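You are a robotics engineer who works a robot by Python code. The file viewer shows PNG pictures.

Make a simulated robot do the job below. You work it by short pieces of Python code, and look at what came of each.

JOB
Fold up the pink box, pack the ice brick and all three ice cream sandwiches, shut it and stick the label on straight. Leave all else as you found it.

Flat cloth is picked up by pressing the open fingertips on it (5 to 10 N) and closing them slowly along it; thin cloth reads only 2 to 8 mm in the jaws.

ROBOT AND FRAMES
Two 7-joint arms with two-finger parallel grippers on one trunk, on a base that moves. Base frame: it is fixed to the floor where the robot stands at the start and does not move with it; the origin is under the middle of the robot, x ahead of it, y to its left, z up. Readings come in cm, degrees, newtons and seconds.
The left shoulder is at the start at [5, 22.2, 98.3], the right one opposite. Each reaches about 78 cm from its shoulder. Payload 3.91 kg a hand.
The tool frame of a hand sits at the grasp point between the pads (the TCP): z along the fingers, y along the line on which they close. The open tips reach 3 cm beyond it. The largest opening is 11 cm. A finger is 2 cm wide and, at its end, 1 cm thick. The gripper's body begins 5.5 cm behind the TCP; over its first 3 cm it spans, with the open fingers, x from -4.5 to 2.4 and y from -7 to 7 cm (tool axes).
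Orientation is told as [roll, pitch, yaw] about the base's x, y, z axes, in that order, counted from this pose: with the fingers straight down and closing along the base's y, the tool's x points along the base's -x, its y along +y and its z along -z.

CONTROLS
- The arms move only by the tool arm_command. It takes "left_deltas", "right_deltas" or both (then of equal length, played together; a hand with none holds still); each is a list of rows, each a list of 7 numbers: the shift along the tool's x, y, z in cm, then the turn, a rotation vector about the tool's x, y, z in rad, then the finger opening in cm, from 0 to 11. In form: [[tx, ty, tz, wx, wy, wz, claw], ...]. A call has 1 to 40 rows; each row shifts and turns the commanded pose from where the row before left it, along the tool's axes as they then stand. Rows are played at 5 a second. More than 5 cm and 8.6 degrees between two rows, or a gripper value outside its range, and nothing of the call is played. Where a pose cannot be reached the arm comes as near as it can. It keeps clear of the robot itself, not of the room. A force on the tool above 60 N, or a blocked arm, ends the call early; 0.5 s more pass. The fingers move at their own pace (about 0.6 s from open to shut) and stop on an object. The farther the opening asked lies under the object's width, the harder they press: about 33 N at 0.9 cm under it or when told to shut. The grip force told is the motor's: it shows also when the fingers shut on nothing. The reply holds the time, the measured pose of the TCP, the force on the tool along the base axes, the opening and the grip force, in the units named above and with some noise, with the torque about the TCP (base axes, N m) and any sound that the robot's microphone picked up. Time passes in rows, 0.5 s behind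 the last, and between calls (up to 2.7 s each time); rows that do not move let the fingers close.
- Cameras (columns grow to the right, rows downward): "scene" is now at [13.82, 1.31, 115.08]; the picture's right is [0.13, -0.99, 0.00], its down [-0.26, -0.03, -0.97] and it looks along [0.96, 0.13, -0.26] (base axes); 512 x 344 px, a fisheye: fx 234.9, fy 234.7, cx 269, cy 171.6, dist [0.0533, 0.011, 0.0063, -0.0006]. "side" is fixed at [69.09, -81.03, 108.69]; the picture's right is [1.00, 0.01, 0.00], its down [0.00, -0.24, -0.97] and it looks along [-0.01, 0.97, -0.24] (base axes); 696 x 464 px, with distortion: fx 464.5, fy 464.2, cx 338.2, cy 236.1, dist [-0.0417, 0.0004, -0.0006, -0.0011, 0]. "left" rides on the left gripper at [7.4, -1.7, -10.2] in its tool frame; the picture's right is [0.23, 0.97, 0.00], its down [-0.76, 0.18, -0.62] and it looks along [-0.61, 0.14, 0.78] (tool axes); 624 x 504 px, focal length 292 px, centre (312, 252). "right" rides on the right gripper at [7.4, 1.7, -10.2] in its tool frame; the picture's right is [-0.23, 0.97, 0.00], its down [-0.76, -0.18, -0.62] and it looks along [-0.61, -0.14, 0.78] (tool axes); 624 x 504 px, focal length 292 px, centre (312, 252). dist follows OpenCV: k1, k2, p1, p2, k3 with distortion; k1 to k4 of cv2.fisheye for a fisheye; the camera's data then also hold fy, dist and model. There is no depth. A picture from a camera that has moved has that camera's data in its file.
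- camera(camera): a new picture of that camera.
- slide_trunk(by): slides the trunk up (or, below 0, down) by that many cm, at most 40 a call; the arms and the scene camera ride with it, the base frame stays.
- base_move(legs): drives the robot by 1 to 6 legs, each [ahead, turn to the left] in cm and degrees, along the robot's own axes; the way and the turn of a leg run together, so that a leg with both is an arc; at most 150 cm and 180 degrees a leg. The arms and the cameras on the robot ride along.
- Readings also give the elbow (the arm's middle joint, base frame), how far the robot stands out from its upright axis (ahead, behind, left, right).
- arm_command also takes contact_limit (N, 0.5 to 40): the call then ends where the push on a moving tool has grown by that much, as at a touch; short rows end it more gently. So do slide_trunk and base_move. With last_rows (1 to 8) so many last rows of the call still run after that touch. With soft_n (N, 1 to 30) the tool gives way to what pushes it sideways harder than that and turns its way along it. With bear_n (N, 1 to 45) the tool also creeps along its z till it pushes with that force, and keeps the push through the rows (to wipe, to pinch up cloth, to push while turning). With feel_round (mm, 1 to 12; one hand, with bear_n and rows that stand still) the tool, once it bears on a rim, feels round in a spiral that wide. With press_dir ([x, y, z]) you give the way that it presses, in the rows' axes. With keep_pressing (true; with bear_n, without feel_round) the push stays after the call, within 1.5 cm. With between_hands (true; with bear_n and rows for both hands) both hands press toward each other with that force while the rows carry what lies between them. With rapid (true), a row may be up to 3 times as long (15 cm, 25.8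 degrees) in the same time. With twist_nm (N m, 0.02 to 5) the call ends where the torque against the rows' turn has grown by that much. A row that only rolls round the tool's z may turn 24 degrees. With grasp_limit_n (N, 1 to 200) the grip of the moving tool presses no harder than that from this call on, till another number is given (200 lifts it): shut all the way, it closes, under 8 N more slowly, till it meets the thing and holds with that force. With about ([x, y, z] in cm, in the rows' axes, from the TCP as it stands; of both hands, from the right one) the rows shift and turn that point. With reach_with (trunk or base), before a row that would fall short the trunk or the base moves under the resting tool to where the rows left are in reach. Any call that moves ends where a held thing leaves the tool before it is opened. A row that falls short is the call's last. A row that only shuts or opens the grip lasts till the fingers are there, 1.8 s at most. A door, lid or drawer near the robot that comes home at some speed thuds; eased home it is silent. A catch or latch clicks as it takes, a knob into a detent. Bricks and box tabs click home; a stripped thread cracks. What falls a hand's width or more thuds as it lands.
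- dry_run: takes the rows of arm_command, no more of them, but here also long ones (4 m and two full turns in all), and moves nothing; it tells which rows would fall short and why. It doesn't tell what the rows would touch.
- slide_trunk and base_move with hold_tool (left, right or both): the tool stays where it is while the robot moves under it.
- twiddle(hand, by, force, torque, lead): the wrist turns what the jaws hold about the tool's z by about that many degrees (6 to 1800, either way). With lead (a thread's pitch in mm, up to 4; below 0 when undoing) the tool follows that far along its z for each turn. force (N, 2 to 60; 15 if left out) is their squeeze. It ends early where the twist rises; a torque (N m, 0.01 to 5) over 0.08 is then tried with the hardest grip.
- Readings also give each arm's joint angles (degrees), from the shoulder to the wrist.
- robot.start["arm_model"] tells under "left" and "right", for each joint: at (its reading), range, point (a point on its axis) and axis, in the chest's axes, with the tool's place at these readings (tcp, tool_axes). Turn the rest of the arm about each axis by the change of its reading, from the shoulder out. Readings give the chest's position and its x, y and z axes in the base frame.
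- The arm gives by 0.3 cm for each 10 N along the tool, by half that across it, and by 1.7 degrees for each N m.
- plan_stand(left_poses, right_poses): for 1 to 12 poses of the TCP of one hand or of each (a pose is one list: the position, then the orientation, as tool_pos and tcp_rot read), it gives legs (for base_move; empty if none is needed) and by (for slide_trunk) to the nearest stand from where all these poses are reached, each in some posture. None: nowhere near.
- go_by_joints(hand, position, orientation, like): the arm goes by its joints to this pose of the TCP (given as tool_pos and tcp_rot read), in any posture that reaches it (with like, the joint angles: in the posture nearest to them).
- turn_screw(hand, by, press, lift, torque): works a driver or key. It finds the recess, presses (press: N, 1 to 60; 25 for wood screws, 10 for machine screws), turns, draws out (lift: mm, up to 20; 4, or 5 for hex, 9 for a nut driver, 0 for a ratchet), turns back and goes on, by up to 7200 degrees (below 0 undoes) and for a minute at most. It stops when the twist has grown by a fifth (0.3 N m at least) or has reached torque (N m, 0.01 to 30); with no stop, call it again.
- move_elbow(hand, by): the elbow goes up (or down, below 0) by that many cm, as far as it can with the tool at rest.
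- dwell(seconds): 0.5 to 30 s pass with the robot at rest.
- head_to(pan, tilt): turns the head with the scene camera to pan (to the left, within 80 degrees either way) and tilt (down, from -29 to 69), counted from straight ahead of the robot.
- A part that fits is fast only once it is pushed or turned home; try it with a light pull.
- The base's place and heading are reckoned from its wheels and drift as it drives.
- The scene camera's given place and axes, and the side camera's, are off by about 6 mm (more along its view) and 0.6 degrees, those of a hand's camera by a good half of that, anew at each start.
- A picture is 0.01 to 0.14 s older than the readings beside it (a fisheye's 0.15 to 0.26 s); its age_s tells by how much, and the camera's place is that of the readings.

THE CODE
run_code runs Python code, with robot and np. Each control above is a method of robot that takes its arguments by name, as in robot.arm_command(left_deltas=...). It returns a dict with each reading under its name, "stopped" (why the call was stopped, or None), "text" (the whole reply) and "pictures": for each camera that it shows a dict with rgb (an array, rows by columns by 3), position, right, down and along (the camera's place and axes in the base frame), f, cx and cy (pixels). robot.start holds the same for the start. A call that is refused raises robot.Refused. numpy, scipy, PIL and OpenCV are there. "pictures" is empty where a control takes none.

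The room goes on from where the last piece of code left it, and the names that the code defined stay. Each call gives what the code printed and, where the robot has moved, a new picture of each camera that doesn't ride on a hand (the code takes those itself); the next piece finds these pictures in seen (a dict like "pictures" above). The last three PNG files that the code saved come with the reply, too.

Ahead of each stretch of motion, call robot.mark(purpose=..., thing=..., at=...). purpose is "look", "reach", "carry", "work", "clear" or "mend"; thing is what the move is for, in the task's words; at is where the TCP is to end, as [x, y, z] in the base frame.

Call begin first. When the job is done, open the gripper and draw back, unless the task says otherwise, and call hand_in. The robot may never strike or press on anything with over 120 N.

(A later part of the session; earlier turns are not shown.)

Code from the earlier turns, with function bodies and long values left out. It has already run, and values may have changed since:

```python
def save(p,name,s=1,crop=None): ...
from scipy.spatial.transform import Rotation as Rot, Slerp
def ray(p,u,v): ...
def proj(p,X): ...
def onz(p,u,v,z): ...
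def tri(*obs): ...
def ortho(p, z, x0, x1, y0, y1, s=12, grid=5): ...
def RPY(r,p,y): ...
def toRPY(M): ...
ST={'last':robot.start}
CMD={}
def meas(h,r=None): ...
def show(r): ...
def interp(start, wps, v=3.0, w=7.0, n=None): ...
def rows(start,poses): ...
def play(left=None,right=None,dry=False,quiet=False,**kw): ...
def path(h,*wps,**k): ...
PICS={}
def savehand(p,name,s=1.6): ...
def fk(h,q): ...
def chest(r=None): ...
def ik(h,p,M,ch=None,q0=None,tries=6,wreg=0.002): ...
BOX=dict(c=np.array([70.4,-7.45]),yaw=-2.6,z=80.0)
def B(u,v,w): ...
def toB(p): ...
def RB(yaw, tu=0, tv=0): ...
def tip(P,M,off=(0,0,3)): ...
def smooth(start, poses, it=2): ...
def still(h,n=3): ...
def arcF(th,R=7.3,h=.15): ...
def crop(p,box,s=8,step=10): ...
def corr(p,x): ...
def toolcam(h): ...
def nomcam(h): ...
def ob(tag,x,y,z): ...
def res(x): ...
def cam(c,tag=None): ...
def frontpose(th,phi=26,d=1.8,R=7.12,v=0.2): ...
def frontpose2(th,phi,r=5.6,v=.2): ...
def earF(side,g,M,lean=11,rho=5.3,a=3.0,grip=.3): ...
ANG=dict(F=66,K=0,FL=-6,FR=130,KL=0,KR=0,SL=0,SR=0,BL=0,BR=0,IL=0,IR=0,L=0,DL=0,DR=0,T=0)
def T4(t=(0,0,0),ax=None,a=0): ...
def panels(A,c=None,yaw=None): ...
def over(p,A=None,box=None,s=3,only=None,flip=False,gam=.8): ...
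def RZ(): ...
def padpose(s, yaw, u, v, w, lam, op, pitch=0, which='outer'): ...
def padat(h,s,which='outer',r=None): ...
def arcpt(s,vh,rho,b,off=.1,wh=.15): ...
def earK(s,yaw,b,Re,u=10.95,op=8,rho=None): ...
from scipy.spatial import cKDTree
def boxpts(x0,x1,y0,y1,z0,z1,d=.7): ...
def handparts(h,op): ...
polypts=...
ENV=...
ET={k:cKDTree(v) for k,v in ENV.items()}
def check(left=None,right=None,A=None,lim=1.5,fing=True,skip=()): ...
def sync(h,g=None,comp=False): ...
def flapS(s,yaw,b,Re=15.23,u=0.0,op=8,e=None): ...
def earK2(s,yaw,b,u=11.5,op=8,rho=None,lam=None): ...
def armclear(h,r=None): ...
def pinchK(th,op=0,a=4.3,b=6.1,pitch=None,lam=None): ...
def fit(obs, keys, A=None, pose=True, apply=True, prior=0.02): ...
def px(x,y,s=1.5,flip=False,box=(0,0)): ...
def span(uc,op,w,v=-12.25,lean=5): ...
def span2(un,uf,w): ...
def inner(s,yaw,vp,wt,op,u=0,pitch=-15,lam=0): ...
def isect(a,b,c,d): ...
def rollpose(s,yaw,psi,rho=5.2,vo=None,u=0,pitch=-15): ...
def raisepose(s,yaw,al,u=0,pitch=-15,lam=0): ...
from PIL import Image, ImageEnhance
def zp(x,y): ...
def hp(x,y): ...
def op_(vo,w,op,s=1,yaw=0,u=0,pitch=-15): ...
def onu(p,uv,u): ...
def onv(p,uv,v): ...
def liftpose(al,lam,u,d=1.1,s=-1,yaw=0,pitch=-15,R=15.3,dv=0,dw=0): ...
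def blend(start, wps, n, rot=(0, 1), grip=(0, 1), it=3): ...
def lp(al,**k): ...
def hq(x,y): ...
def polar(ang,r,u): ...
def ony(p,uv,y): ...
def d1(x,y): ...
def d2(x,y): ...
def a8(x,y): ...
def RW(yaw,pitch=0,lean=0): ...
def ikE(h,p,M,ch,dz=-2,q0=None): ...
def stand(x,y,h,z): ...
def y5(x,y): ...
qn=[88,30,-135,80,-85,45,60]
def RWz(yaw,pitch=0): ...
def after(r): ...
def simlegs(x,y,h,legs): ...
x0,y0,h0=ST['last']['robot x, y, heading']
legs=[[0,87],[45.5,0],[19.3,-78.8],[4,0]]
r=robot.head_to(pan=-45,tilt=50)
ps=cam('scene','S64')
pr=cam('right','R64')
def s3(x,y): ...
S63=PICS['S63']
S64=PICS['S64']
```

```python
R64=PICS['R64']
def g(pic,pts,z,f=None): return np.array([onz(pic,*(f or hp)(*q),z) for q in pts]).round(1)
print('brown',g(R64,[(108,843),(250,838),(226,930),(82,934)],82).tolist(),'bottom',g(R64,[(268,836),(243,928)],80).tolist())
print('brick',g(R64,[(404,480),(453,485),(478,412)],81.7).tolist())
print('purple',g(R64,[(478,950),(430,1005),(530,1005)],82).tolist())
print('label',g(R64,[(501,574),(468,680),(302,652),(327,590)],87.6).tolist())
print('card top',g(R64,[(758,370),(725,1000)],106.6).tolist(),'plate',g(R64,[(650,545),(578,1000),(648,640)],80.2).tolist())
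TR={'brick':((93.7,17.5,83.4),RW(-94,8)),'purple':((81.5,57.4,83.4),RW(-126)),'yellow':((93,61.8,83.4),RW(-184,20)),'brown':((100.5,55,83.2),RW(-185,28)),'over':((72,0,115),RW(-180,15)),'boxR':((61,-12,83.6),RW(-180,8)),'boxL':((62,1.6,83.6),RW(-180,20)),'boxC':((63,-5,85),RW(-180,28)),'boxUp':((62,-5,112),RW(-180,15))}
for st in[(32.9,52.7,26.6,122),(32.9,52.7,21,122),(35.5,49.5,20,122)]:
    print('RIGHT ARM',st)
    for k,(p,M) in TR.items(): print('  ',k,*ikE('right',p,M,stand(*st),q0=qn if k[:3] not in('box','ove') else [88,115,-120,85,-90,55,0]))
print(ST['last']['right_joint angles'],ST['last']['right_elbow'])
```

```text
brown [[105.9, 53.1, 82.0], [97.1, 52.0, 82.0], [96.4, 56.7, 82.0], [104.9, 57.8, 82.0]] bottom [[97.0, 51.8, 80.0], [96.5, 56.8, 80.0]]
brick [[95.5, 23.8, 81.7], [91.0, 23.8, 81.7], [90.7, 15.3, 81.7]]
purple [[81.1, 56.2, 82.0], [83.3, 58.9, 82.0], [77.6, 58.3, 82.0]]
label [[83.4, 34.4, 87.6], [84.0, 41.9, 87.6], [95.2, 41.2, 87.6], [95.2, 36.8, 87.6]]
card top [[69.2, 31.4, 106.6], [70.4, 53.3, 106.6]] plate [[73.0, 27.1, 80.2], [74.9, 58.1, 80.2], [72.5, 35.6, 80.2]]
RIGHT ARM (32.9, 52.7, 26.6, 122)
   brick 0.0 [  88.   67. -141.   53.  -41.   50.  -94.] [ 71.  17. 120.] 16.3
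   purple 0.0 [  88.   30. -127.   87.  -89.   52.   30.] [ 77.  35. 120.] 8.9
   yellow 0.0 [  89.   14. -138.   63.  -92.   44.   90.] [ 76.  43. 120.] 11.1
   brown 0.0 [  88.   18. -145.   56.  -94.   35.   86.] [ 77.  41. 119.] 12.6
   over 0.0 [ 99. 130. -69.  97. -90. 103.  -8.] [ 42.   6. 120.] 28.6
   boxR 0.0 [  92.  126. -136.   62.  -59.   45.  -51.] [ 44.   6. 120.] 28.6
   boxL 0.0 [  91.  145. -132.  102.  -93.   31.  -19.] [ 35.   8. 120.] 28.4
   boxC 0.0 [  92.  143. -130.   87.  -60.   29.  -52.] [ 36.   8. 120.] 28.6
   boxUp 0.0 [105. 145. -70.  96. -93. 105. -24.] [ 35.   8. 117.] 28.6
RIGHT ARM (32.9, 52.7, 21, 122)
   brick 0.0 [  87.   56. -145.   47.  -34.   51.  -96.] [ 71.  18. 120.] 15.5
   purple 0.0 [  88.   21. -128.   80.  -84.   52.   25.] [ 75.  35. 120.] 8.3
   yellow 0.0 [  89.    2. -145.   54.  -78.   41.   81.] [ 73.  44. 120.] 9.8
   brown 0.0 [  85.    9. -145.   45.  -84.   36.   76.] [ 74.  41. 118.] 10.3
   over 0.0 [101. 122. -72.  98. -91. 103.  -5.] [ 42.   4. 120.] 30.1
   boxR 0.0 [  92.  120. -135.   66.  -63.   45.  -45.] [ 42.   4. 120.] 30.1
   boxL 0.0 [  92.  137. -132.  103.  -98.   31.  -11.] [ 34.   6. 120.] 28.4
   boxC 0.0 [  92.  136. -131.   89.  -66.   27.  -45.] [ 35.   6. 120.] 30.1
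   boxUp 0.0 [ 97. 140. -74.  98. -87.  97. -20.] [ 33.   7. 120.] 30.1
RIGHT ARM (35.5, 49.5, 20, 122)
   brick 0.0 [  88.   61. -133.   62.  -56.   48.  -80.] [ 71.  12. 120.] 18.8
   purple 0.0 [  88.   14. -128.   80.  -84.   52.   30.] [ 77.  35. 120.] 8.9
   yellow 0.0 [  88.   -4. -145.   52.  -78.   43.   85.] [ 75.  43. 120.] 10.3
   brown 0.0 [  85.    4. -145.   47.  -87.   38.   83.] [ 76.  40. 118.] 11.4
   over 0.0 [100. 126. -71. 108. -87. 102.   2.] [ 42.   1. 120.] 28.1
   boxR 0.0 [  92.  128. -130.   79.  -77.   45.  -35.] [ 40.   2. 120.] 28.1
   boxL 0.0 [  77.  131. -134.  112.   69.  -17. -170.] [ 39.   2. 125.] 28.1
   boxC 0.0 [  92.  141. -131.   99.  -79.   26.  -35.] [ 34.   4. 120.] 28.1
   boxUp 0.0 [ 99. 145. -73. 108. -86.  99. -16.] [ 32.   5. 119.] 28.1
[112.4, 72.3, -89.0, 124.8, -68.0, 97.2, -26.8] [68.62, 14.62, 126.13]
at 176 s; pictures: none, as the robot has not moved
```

```python
from scipy.interpolate import PchipInterpolator, CubicSpline
from scipy.spatial.transform import RotationSpline, Slerp
def flow(start,wps,v=3.6,w=7.0,e0=True,e1=True):
    # one flowing path through waypoints (pos,M,grip); None keeps interpolating
    P=np.array([start[0]]+[q[0] for q in wps],float)
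    L=np.r_[0,np.cumsum(np.maximum(.05,np.linalg.norm(np.diff(P,axis=0),axis=1)))]
    fp=PchipInterpolator(L,P)
    iM=[0]+[i+1 for i,q in enumerate(wps) if q[1] is not None];Ms=[start[1]]+[q[1] for q in wps if q[1] is not None]
    LM=list(L[iM])
    if iM[-1]!=len(wps): LM.append(L[-1]);Ms.append(Ms[-1])
    fr=Slerp(LM,Rot.from_matrix(np.array(Ms)))
    iG=[0]+[i+1 for i,q in enumerate(wps) if q[2] is not None];G=[start[2]]+[q[2] for q in wps if q[2] is not None]
    s=np.linspace(0,L[-1],600);Q=fp(s);Rr_=fr(s)
    dt=np.maximum(np.linalg.norm(np.diff(Q,axis=0),axis=1)/v,np.degrees((Rr_[:-1].inv()*Rr_[1:]).magnitude())/w)
    T=np.r_[0,np.cumsum(dt)];Tm=.5*(T[1:]+T[:-1])
    k=np.ones(len(dt))
    if e0: k=np.minimum(k,np.sqrt(np.clip(Tm/1.5,.02,1)))
    if e1: k=np.minimum(k,np.sqrt(np.clip((T[-1]-Tm)/1.5,.02,1)))
    T=np.r_[0,np.cumsum(dt/k)];n=int(np.ceil(T[-1]));si=np.interp(np.linspace(0,T[-1],n+1)[1:],T,s);si=np.clip(si,0,L[-1])
    return [(fp(x),fr(x).as_matrix(),float(np.interp(x,L[iG],G))) for x in si]
def atTip(t,M,g): return (np.array(t,float)-3*M[:,2],M,g)
def armpred(h,tr,q0=None,dz=-2):
    ch=chest();q=q0 or ST['last'][h+'_joint angles'];o=[]
    lid=cKDTree(np.concatenate([polypts(P) for k,P in panels(ANG).items() if k in('L','T','DL','DR')]))
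    for t in tr[::2]+tr[-1:]:
        e,q,el,cl=ikE(h,t[0],t[1],ch,dz,q0=q);pts=fk(h,q)[2]@ch[1].T+ch[0]
        seg=np.concatenate([np.linspace(pts[1],pts[3],15),np.linspace(pts[3],pts[4],5),np.linspace(pts[4],pts[5],12)])
        o.append((e,cl,round(float(lid.query(seg)[0].min()),1)))
    o=np.array(o);print('arm: ik err %.1f, card %.1f, lid %.1f'%(o[:,0].max(),o[:,1].min(),o[:,2].min()),'q end',q)
ENV['card']=ENV['card']-[.8,0,0];ET['card']=cKDTree(ENV['card'])
Mb=RW(-92,8)
preb=atTip((93.5,18,88),Mb,8.5)
t1=flow(CMD['right'],[((84,34,112),None,None),((91.5,21,100),Mb,None),preb])
check(right=t1);armpred('right',t1)
gb=atTip((93.5,18,80.45),Mb,5)
Mp=RW(-180,8)
t2=flow(gb,[((92.5,17,92),Mb,None),((85,11,109),None,None),((73,2,116.5),None,None),((63,-4,112),Mp,None),atTip((61.9,-5.2,92),Mp,5),atTip((61.9,-5.2,80.75),Mp,5)])
check(right=t2);armpred('right',t2,q0=qn)
print(len(t1),len(t2))
_=play(right=t1[1::2]+[gb]+t2[1::2]+t2[-1:],dry=True)
```

```text
near: {}
arm: ik err 0.0, card 16.3, lid 10.8 q end [ 77.  79. -99.  64. -74.  67. -81.]
near: {'right cam-L': (1.1, 26)}
arm: ik err 0.9, card 16.7, lid 10.2 q end [  92.  136. -129.   84.  -83.   45.  -28.]
15 27
right hand would fall short: row 19, 20, 21, 22 (row 19: joint 2, 6 at its end (1 is at the shoulder); short by 3.5 cm and 0.0 degrees; another posture of the arm reaches the last pose; with reach_with the robot looks for a place from which the rows are in reach)
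at 176 s; pictures: scene, side
```

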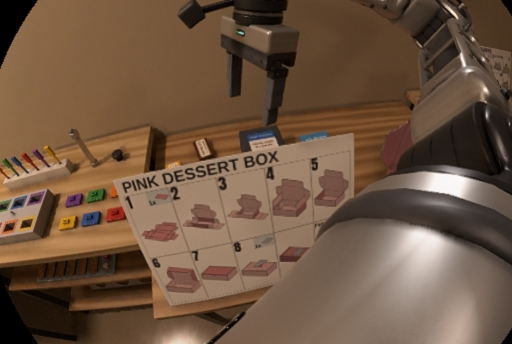

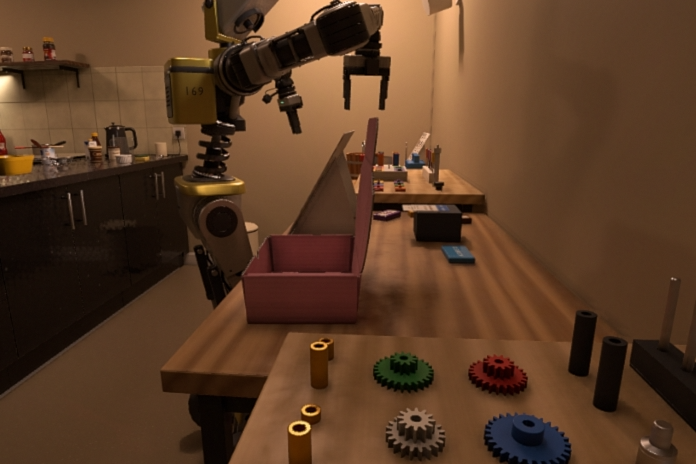

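```python
def carry(gp,Mp,tipB,yc=-8,zc=115.5,lean=0,first=None):
    p,M,g_=gp;Mx=Rot.from_euler('x',-lean,degrees=True).as_matrix()@Mp
    end=atTip(B(*tipB),Mp,g_);up=atTip(B(tipB[0],tipB[1],tipB[2]+10),Mp,g_)
    w=(first or [(p+[-.7,-.5,9],M,None)])+[((84,8,108),None,None),((73,yc+2,zc),Mx,None),((end[0][0]+2.5,(yc+end[0][1])/2-1,zc-5),None,None),up,end]
    return flow(gp,w)
for yc,lean in[(-8,0),(-10,10),(-6,15)]:
    t2=carry(gb,Mp,(-1,0,.75),yc,lean=lean)
    print(yc,lean,len(t2),end=' ');check(right=t2)
    _=play(right=t1[2::3]+[gb]+t2[1::2]+t2[-1:],dry=True)
```

```text
-8 0 29 near: {'right cam-L': (1.1, 28)}
every row is in reach
-10 10 29 near: {'right cam-L': (1.1, 28)}
every row is in reach
-6 15 29 near: {'right cam-L': (1.1, 28)}
every row is in reach
at 176 s; pictures: scene, side
```

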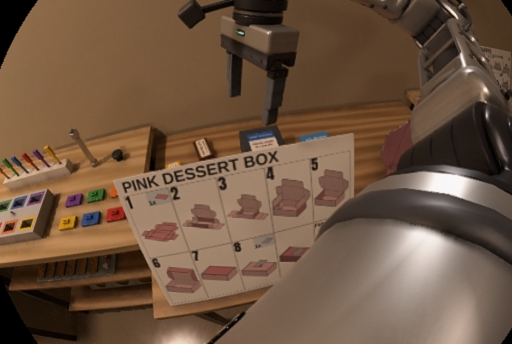

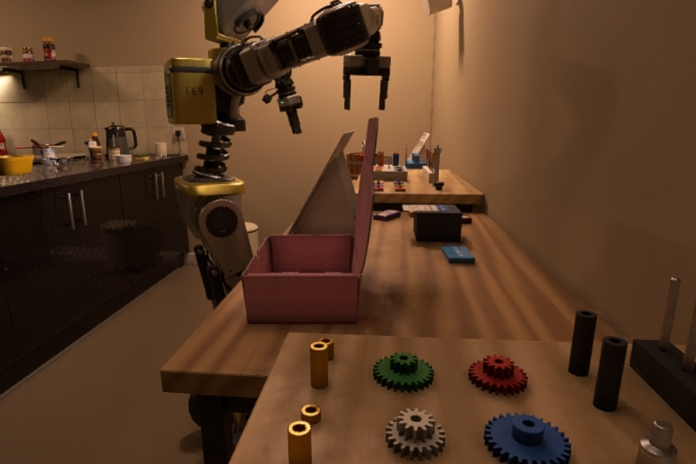

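```python
robot.mark(purpose='reach',thing='ice brick',at=gb[0].round(1).tolist())
r=play(right=t1);armclear('right')
pr=cam('right','R65'); savehand(pr,'r.png',2)
```

```text
t=179.2 stop=None
 L pos [50.58, 90.46, 107.92] rot [-0.1, -14.8, 26.7] F [0.0, 0.0, -0.1] w 2.58 gf 0.1
 R pos [93.52, 17.51, 90.83] rot [0.3, 8.1, -91.9] F [-0.3, 0.9, 0.8] w 8.50 gf 0.1
  >right joints allow a turn about the tool's z of: [250.0, -90.0]
  >stops so far: 2, the hardest at 72 N
right elbow [ 67.  12. 120.] wrist [ 93.  15. 110.] {'card': 18.4, 'neighbour': 54.0, 'printer': 27.4} q [80.1, 79.1, -104.5, 63.7, -71.8, 65.9, -82.1]
at 179 s; pictures: scene, side, r.png
```

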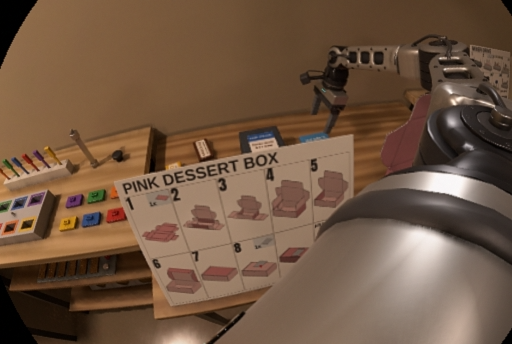

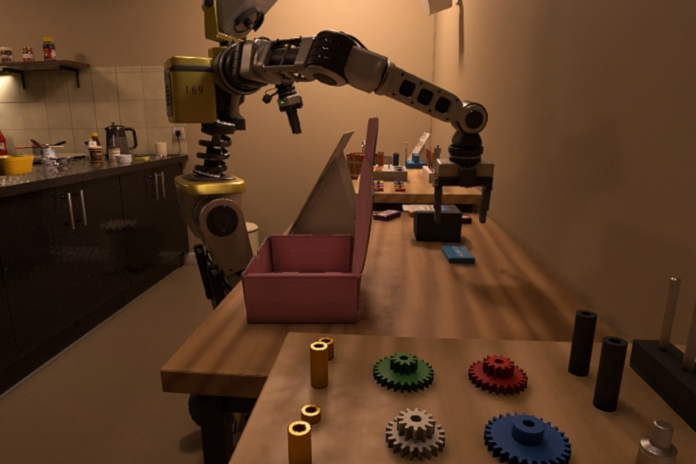

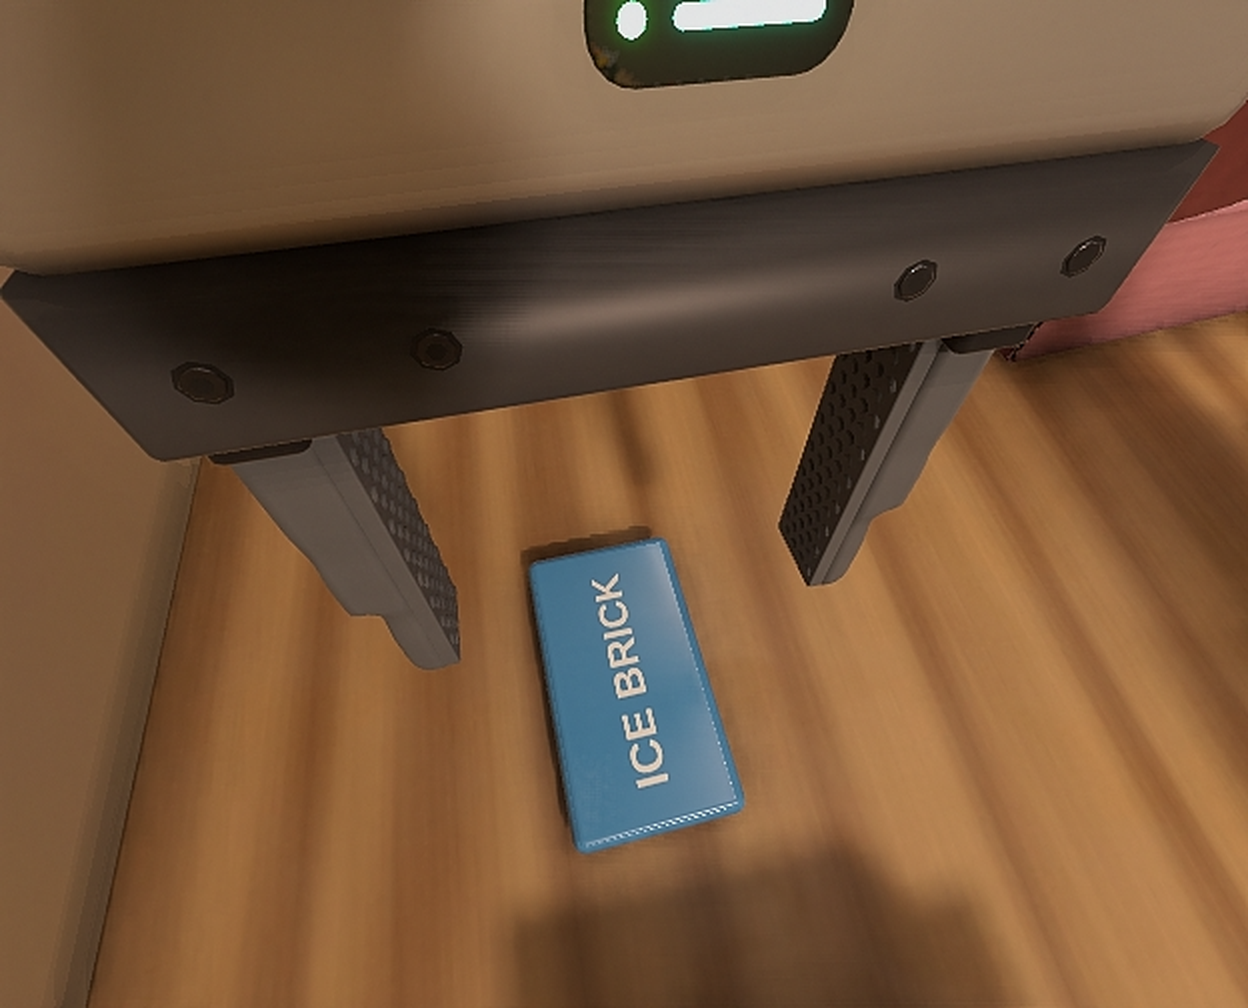

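```python
def rect(P):
    P=np.array(P)[:,:2];c=P.mean(0);e=[P[1]-P[0]+P[2]-P[3],P[3]-P[0]+P[2]-P[1]];l=[np.linalg.norm(x)/2 for x in e];k=int(np.argmax(l))
    a=np.degrees(np.arctan2(e[k][1],e[k][0]));print('centre',c.round(2),'size',np.round(sorted(l)[::-1],2),'long dir',round(a,1));return c,a
print(tri((pr,*hp(582,848)),(R64,*hp(403,480))),tri((pr,*hp(742,805)),(R64,*hp(454,484))))
cb,ab=rect([onz(pr,*hp(*q),81.6) for q in[(529,563),(665,537),(743,803),(580,848)]])
print('box corner',onz(pr,*hp(1014,361),80.05).round(2),B(8,12.35,0).round(2),onz(pr,*hp(1246,313),80.05).round(2))
```

```text
(array([96.37, 22.93, 80.23]), [0.06, 0.06]) (array([91.22, 23.17, 80.9 ]), [0.06, 0.06])
centre [93.71 18.27] size [9.52 5.24] long dir 88.4
box corner [70.32  7.7  80.05] [70.95  7.12 80.  ] [55.81  7.7  80.05]
at 179 s; pictures: none, as the robot has not moved
```

```python
BOX['c']=np.array([62.3,-4.6]);BOX['yaw']=0.
Mb=RW(-91.6,8)
gb=atTip((93.69,17.5,80.5),Mb,6.8)
t=flow(CMD['right'],[gb],v=2.5)
r=play(right=t,quiet=True);print(r['right_force'],r['right_tool_pos'])
r=play(right=[(gb[0],Mb,0.)]*2,grasp_limit_n=16)
pr=cam('right','R66'); savehand(pr,'r.png',1.3)
```

```text
[-0.4, 0.1, 0.4] [93.61, 17.04, 83.62]
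t=182.9 stop=None
 L pos [50.59, 90.46, 107.93] rot [-0.1, -14.8, 26.7] F [-0.3, 0.5, 0.4] w 2.58 gf 0.1
 R pos [93.56, 17.03, 83.62] rot [0.2, 8.1, -91.4] F [0.0, 0.0, 0.0] w 5.57 gf 15.6
  >right joints allow a turn about the tool's z of: [270.0, -80.0]
  >stops so far: 2, the hardest at 72 N
at 183 s; pictures: scene, side, r.png
```

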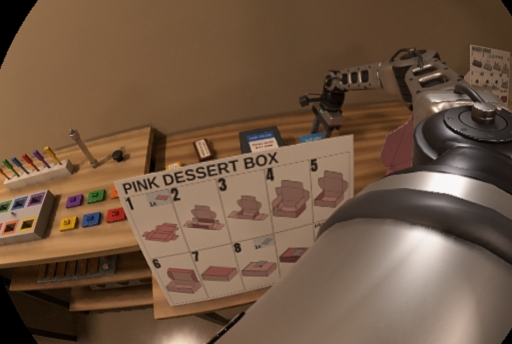

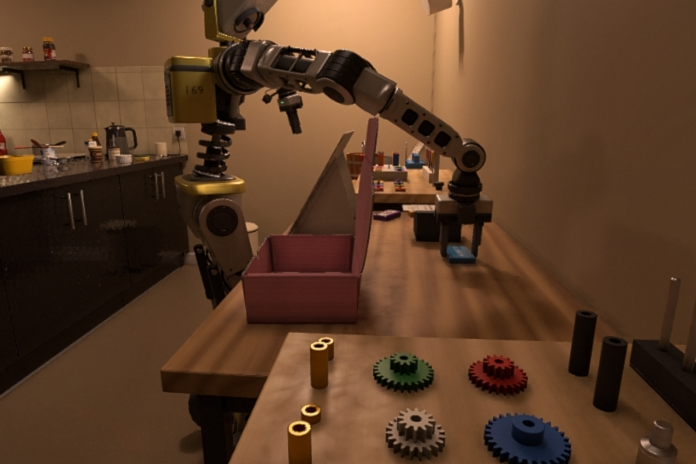

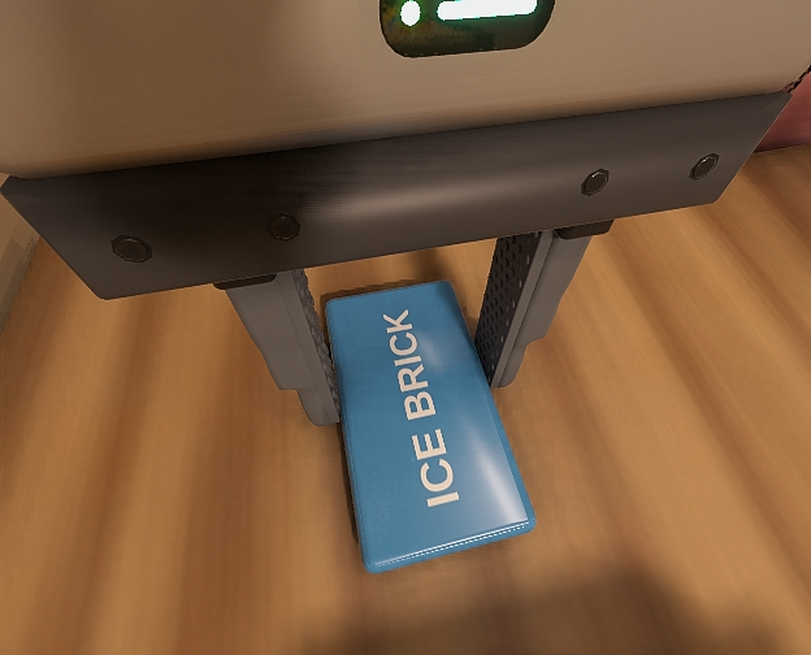

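```python
def h13(x,y): return px(x,y,1.3,True)
R65,R66=PICS['R65'],PICS['R66']
for a,b in[((665,538),(448,281)),((529,564),(327,300)),((585,845),(372,566)),((737,801),(529,521)),((652,785),(444,501))]:
    print(tri((R65,*hp(*a)),(R66,*h13(*b))))
def loadcheck(tr,M0,ctr,size,A=None):
    # size along tool x, tool y, vertical; ctr: world offset of the item's centre from the TCP at M0
    x=np.array([M0[0,0],M0[1,0],0]);x/=np.linalg.norm(x);y=np.cross([0,0,1],x)
    Pn=boxpts(-size[0]/2,size[0]/2,-size[1]/2,size[1]/2,-size[2]/2,size[2]/2,.5)@np.array([x,y,[0,0,1]])+ctr;Pl=Pn@M0
    T={k:cKDTree(polypts(P)) for k,P in panels(A or ANG).items() if k in('L','T','DL','DR','F','K','IL','IR')};T.update(ET)
    dense=interp(tr[0],[q+(3,) for q in tr[1:]])
    o={k:min(t.query(Pl@M.T+p)[0].min() for p,M,_ in dense) for k,t in T.items()}
    print('load:',{k:round(float(v),1) for k,v in o.items() if v<5})
Mp=RW(-180,8)
gbh=tuple(CMD['right'])
t2=carry(gbh,Mp,(-1.1,0,3.5),-8)
check(right=t2);loadcheck(t2,Mb,np.array([0,1.2,-2.7]),(10,5.6,1.7));d=play(right=t2,dry=True)
```

```text
(array([90.79, 13.19, 80.66]), [0.08, 0.08])
(array([96.29, 13.2 , 81.11]), [0.03, 0.03])
(array([96.06, 22.97, 86.63]), [0.03, 0.03])
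(array([91.24, 23.04, 80.58]), [0.06, 0.06])
(array([93.78, 21.83, 80.62]), [0.01, 0.01])
near: {'right cam-L': (1.4, 27)}
load: {'F': 2.9, 'K': 3.5, 'L': 3.6, 'T': 0.1}
every row is in reach
at 183 s; pictures: scene, side
```

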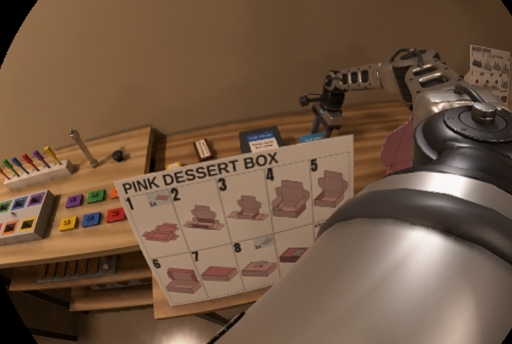

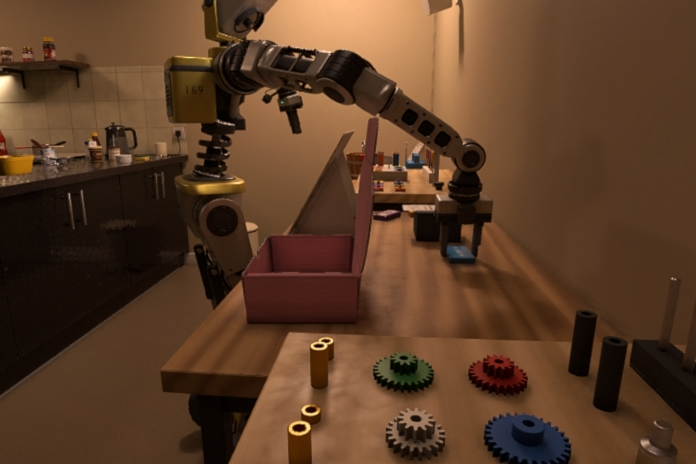

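```python
sd=cam('side','D66'); save(sd,'d.png',12,(425,220,495,275))
a=R66['rgb'][::-1,::-1]; Image.fromarray(a[200:400,200:430]).resize((1380,1200),Image.BICUBIC).save('z1.png')
p,M=meas('right')
for s in(1,-1):
    for x in(1,-1):
        for z in(3,2,1):
            uv=proj(R66,p+M@[x,s*5.57/2,z])[0];print(s,x,z,((np.array([623,503])-uv+.5-200)*6).round(0),end=' | ')
        print()
```

```text
1 1 3 [404. 734.] | 1 1 2 [386. 676.] | 1 1 1 [366. 610.] | 
1 -1 3 [373. 522.] | 1 -1 2 [355. 457.] | 1 -1 1 [335. 385.] | 
-1 1 3 [1071.  589.] | -1 1 2 [1093.  526.] | -1 1 1 [1116.  455.] | 
-1 -1 3 [990. 398.] | -1 -1 2 [1006.  330.] | -1 -1 1 [1022.  254.] |
at 183 s; pictures: d.png, z1.png
```

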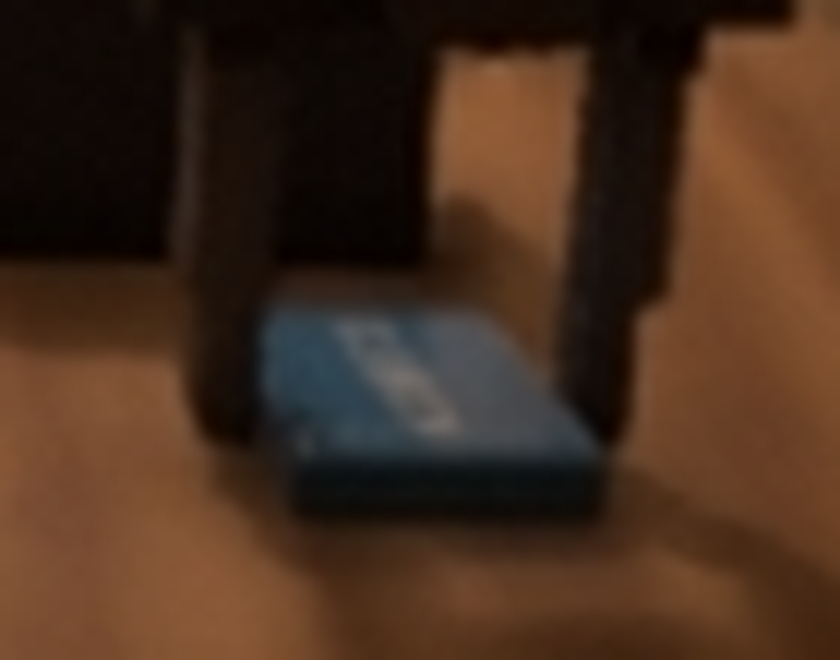

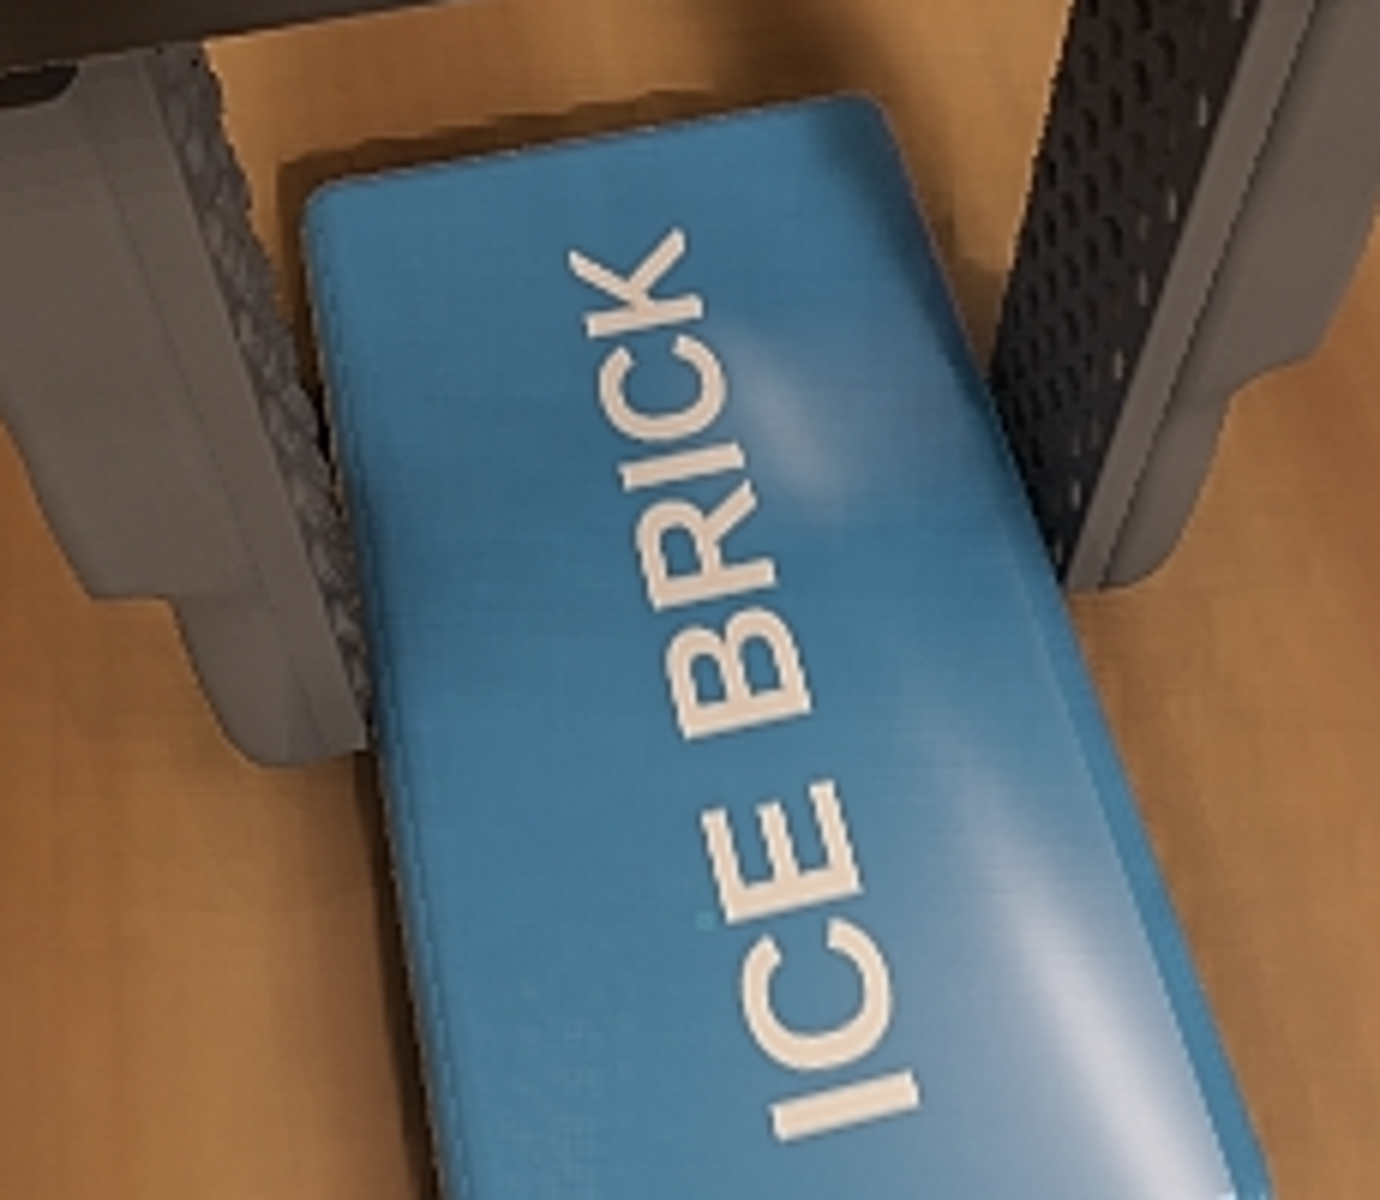

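```python
def carry(gp,Mp,tipB,yc=-7,zc=117,lean=8,first=None):
    p,M,g_=gp;Mx=Rot.from_euler('x',-lean,degrees=True).as_matrix()@Mp
    end=atTip(B(*tipB),Mp,g_);up=atTip(B(tipB[0]-.3,tipB[1],tipB[2]+9),Mp,g_)
    w=(first or [(p+[-.7,-.5,9],M,None)])+[((85,7,110),None,None),((77,yc+5,zc-.3),None,None),((70,yc,zc),Mx,None),((end[0][0]+2.3,min(yc-1,end[0][1]),zc-4),None,None),((end[0][0]+.3,min((yc+end[0][1])/2,end[0][1]),104),Mp,None),up,end]
    return flow(gp,w)
t2=carry(gbh,Mp,(-1.1,0,3.5))
check(right=t2);loadcheck(t2,Mb,np.array([0,1.2,-3.1]),(10,5.6,1.2));d=play(right=t2,dry=True);print(len(t2))
```

```text
near: {'right cam-L': (1.4, 27)}
load: {'F': 2.9, 'K': 3.5, 'L': 4.1, 'T': 1.6}
right hand would fall short: row 23, 24, 25, 26, 27 (row 23: joint 2, 6 at its end (1 is at the shoulder); short by 2.5 cm and 1.0 degrees; another posture of the arm reaches the last pose; with reach_with the robot looks for a place from which the rows are in reach)
28
at 183 s; pictures: scene, side
```

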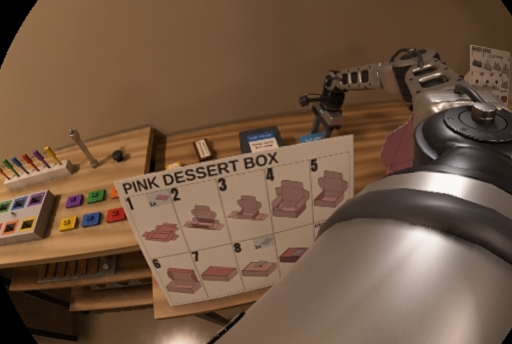

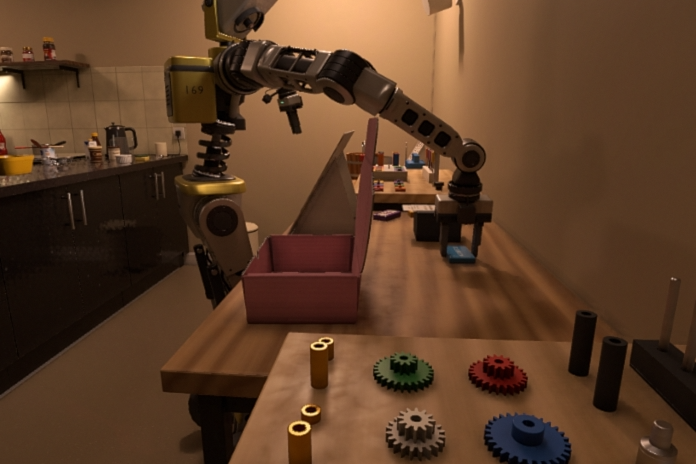

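```python
def turned(tr,dh,dx=0):
    x,y,h=ST['last']['robot x, y, heading'];c=np.array([x,y,0]);Rz=Rot.from_euler('z',-dh,degrees=True).as_matrix()
    f=dx*np.array([np.cos(np.radians(h)),np.sin(np.radians(h)),0])
    return [(c+Rz@(p-c)-f,Rz@M,g) for p,M,g in tr]
SW={'purple':(atTip((80.2,58.7,80.5),RW(-130,0),5),RW(-180,0),(-2.2,6.6,3)),'yellow':(atTip((92.5,62.3,80.6),RW(-184,16),5),RW(-180,16),(-.3,-6.6,3)),'brown':(atTip((100.5,54.9,80.7),RW(-174,26),5),RW(-180,26),(0,0,4))}
def swpath(k,**kw):
    gp,Mq,tb=SW[k];p,M,_=gp
    first=[(p+[0,0,7],M,None),((max(p[0]-5,84),46,97),None,None),((88,25,103),None,None)]
    return carry(gp,Mq,tb,first=first,**kw)
def dry2(tr): 
    r=robot.dry_run(right_deltas=rows(CMD['right'],tr));return r['text'][:150]
for dh in(-5,-8,-11):
    print(dh,'brick',dry2(turned(t2,dh)))
    for k in SW:
        t=swpath(k);pre=[(np.array([90,28,103.]),RW(-130,8),5),(SW[k][0][0]+[0,0,9],SW[k][0][1],5),SW[k][0]]
        print('   ',k,len(t),dry2(turned(pre+t[:-1][::int(np.ceil(len(t)/36))]+t[-1:],dh)))
```

```text
-5 brick every row is in reach
    purple 38 every row is in reach
    yellow 38 every row is in reach
    brown 36 right hand would fall short: row 34, 35, 36, 37, 38, 39 (row 34: joint 2, 6 at its end (1 is at the shoulder); short by 3.5 cm and 0.0 degrees; anothe
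-8 brick every row is in reach
    purple 38 every row is in reach
    yellow 38 every row is in reach
    brown 36 every row is in reach
-11 brick every row is in reach
    purple 38 every row is in reach
    yellow 38 every row is in reach
    brown 36 every row is in reach
at 183 s; pictures: scene, side
```

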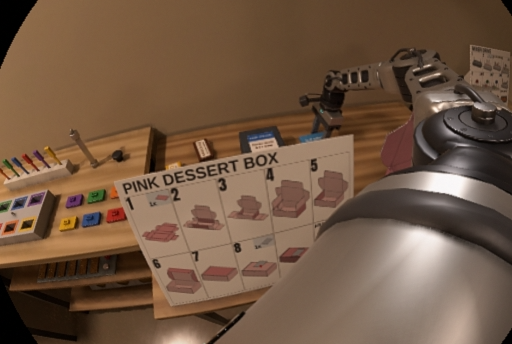

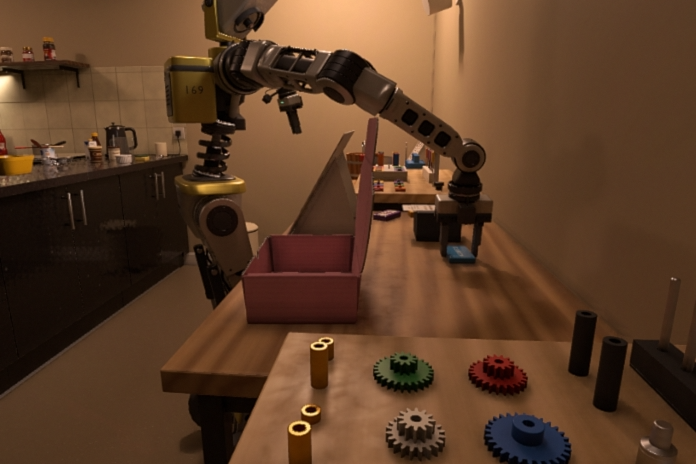

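```python
robot.mark(purpose='carry',thing='ice brick',at=atTip(B(-1.1,0,.9),Mp,0)[0].round(1).tolist())
p,M,g_=CMD['right']
r=play(right=flow(CMD['right'],[(p+[-.2,0,8],M,None),((91.5,16,103),RW(-110,8),None)]),quiet=True);print(r['right_gripper_width'],r['right_force'])
r=robot.base_move(legs=[[0,-8]]);after(r)
pr=cam('right','R67'); savehand(pr,'r.png',1.5)
```

```text
5.57 [0.4, -0.2, -0.7]
t=186.2 stop=None
 L pos [55.75, 87.62, 107.91] rot [0.0, -14.7, 18.6] F [1.0, 0.7, -0.2] w 2.58 gf 0.0
 R pos [85.64, 7.97, 103.12] rot [0.2, 8.0, -118.2] F [0.0, -0.3, -1.2] w 5.57 gf 15.7
  >stops so far: 2, the hardest at 72 N
['trunk travel left (down, up): [-46.4, 1.9]', 'robot x, y, heading: [32.72, 52.85, 18.6]', 'stands out: [43.9, 29.3, 57.0, 65.7]', 'chest position: [32.74, 52.65, 122.19]']
at 186 s; pictures: scene, side, r.png
```

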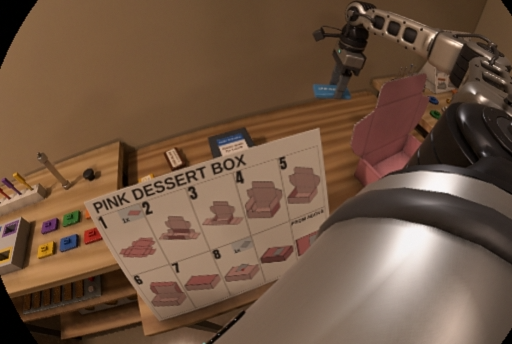

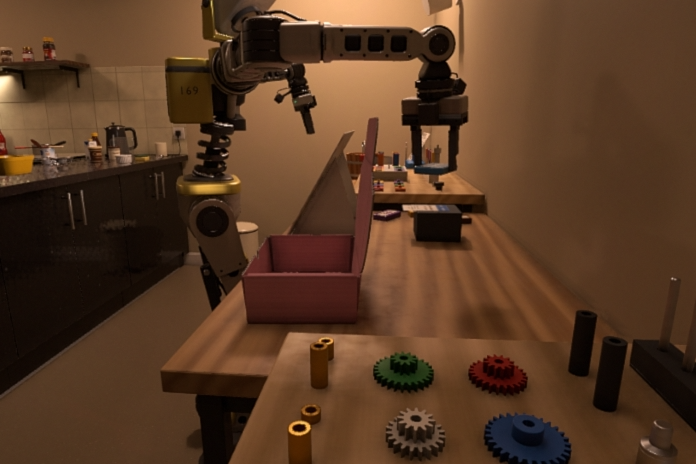

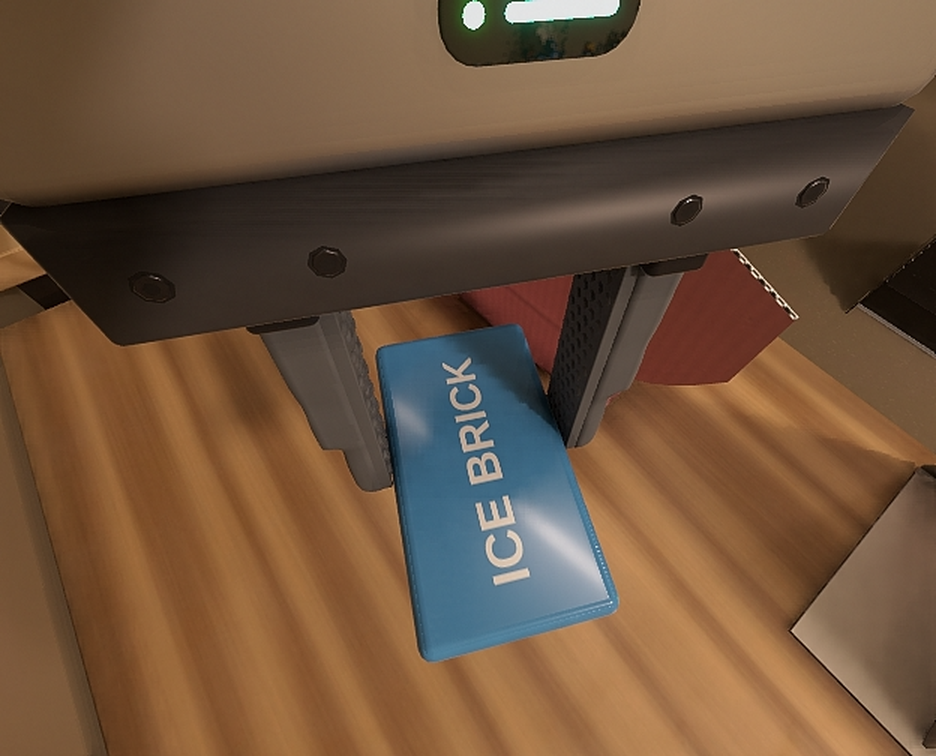

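```python
ps=cam('scene','S67')
save(over(ps,box=(320,50,460,210),s=6),'o1.png',1)
print('dust corner',tri((pr,*hq(795,318)),(ps,352,126)), panels(ANG)['DL'].round(1)[5])
Mx=Rot.from_euler('x',-8,degrees=True).as_matrix()@Mp
t2=flow(CMD['right'],[((83.5,5,112),None,None),((77,-2,117),None,None),((70,-6,117.5),Mx,None),((63.2,-7,113.5),None,None),((61,-5.8,104),Mp,None),atTip(B(-1.4,0,11),Mp,0)])
check(right=t2);loadcheck(t2,Mb,np.array([0,1.2,-3.1]),(10,5.6,1.2));d=play(right=t2+[atTip(B(-1.1,0,.8),Mp,0)],dry=True)
```

```text
dust corner (array([72.67, 13.35, 99.85]), [0.55, 0.55]) [ 71.7  13.2 100. ]
near: {}
load: {'F': 4.3, 'L': 4.3, 'T': 1.9}
every row is in reach
at 186 s; pictures: scene, side, o1.png
```

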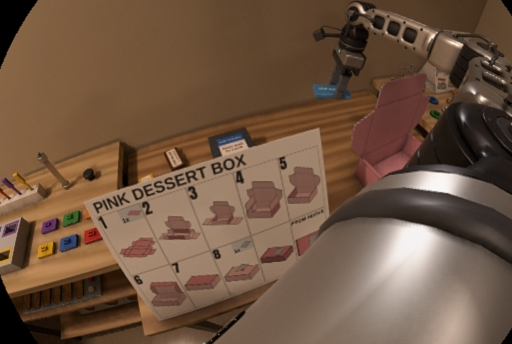

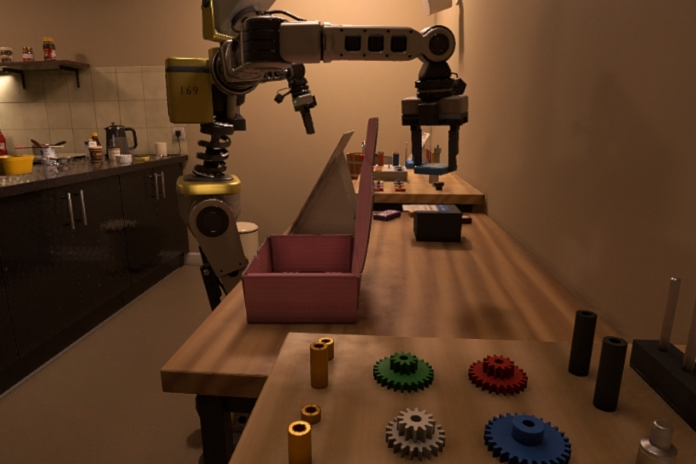

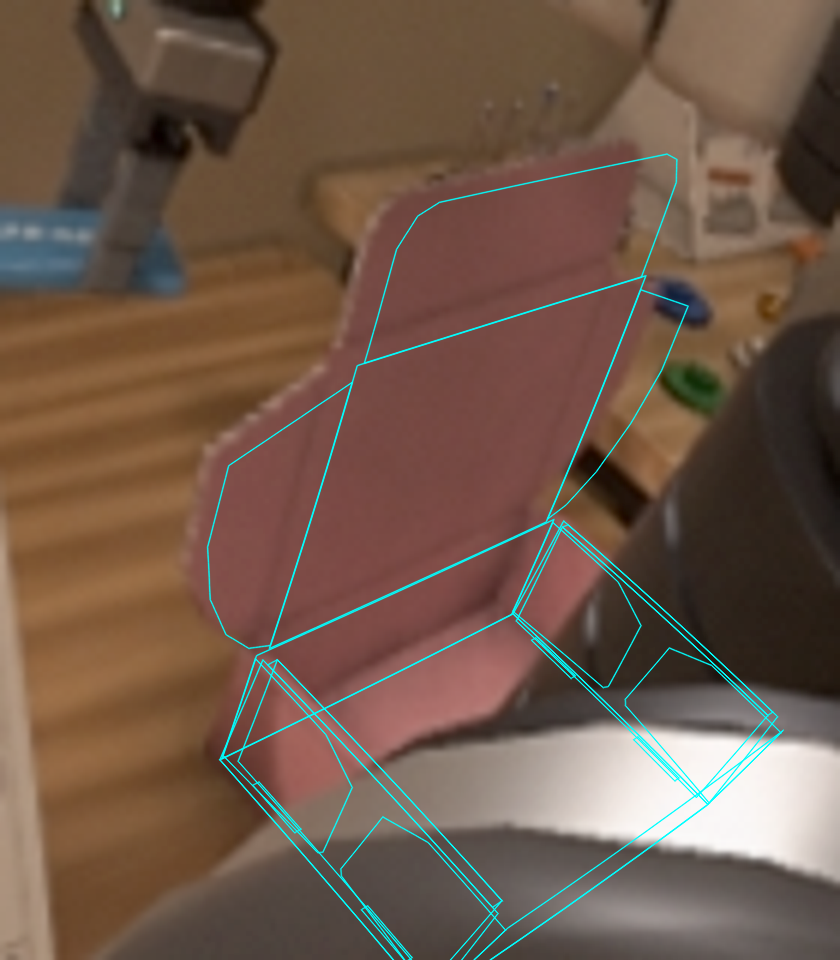

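```python
BOX['c']=np.array([62.8,-4.7]);ANG['K']=84.5
t2=flow(CMD['right'],[((84,5,112.5),None,None),((77.5,-2,117.3),None,None),((70,-6,117.5),Mx,None),((63.6,-7,113.5),None,None),((61.4,-5.8,104),Mp,None),atTip(B(-1.4,0,11),Mp,0)])
check(right=t2);loadcheck(t2,Mb,np.array([0,1.2,-3.1]),(10,5.6,1.2));d=play(right=t2,dry=True)
if 'every row' in d['text']:
    r=play(right=t2);armclear('right')
    pr=cam('right','R68'); save(over(pr,flip=True,s=2),'r.png',1)
```

```text
near: {}
load: {'F': 4.3, 'L': 4.6, 'T': 2.6}
every row is in reach
t=190.5 stop=None
 L pos [55.77, 87.57, 107.94] rot [0.0, -14.7, 18.6] F [0.0, 0.6, -0.3] w 2.58 gf 0.1
 R pos [60.99, -4.71, 93.8] rot [0.1, 7.9, 180.1] F [0.4, 0.2, -1.4] w 5.57 gf 15.8
  >right joints allow a turn about the tool's z of: [200.0, -150.0]
  >stops so far: 2, the hardest at 72 N
right elbow [ 32.   6. 117.] wrist [ 58.  -5. 113.] {'card': 30.4, 'neighbour': 39.1, 'printer': 52.5} q [102.6, 137.9, -108.1, 98.3, -98.1, 74.4, -19.5]
at 190 s; pictures: scene, side, r.png
```

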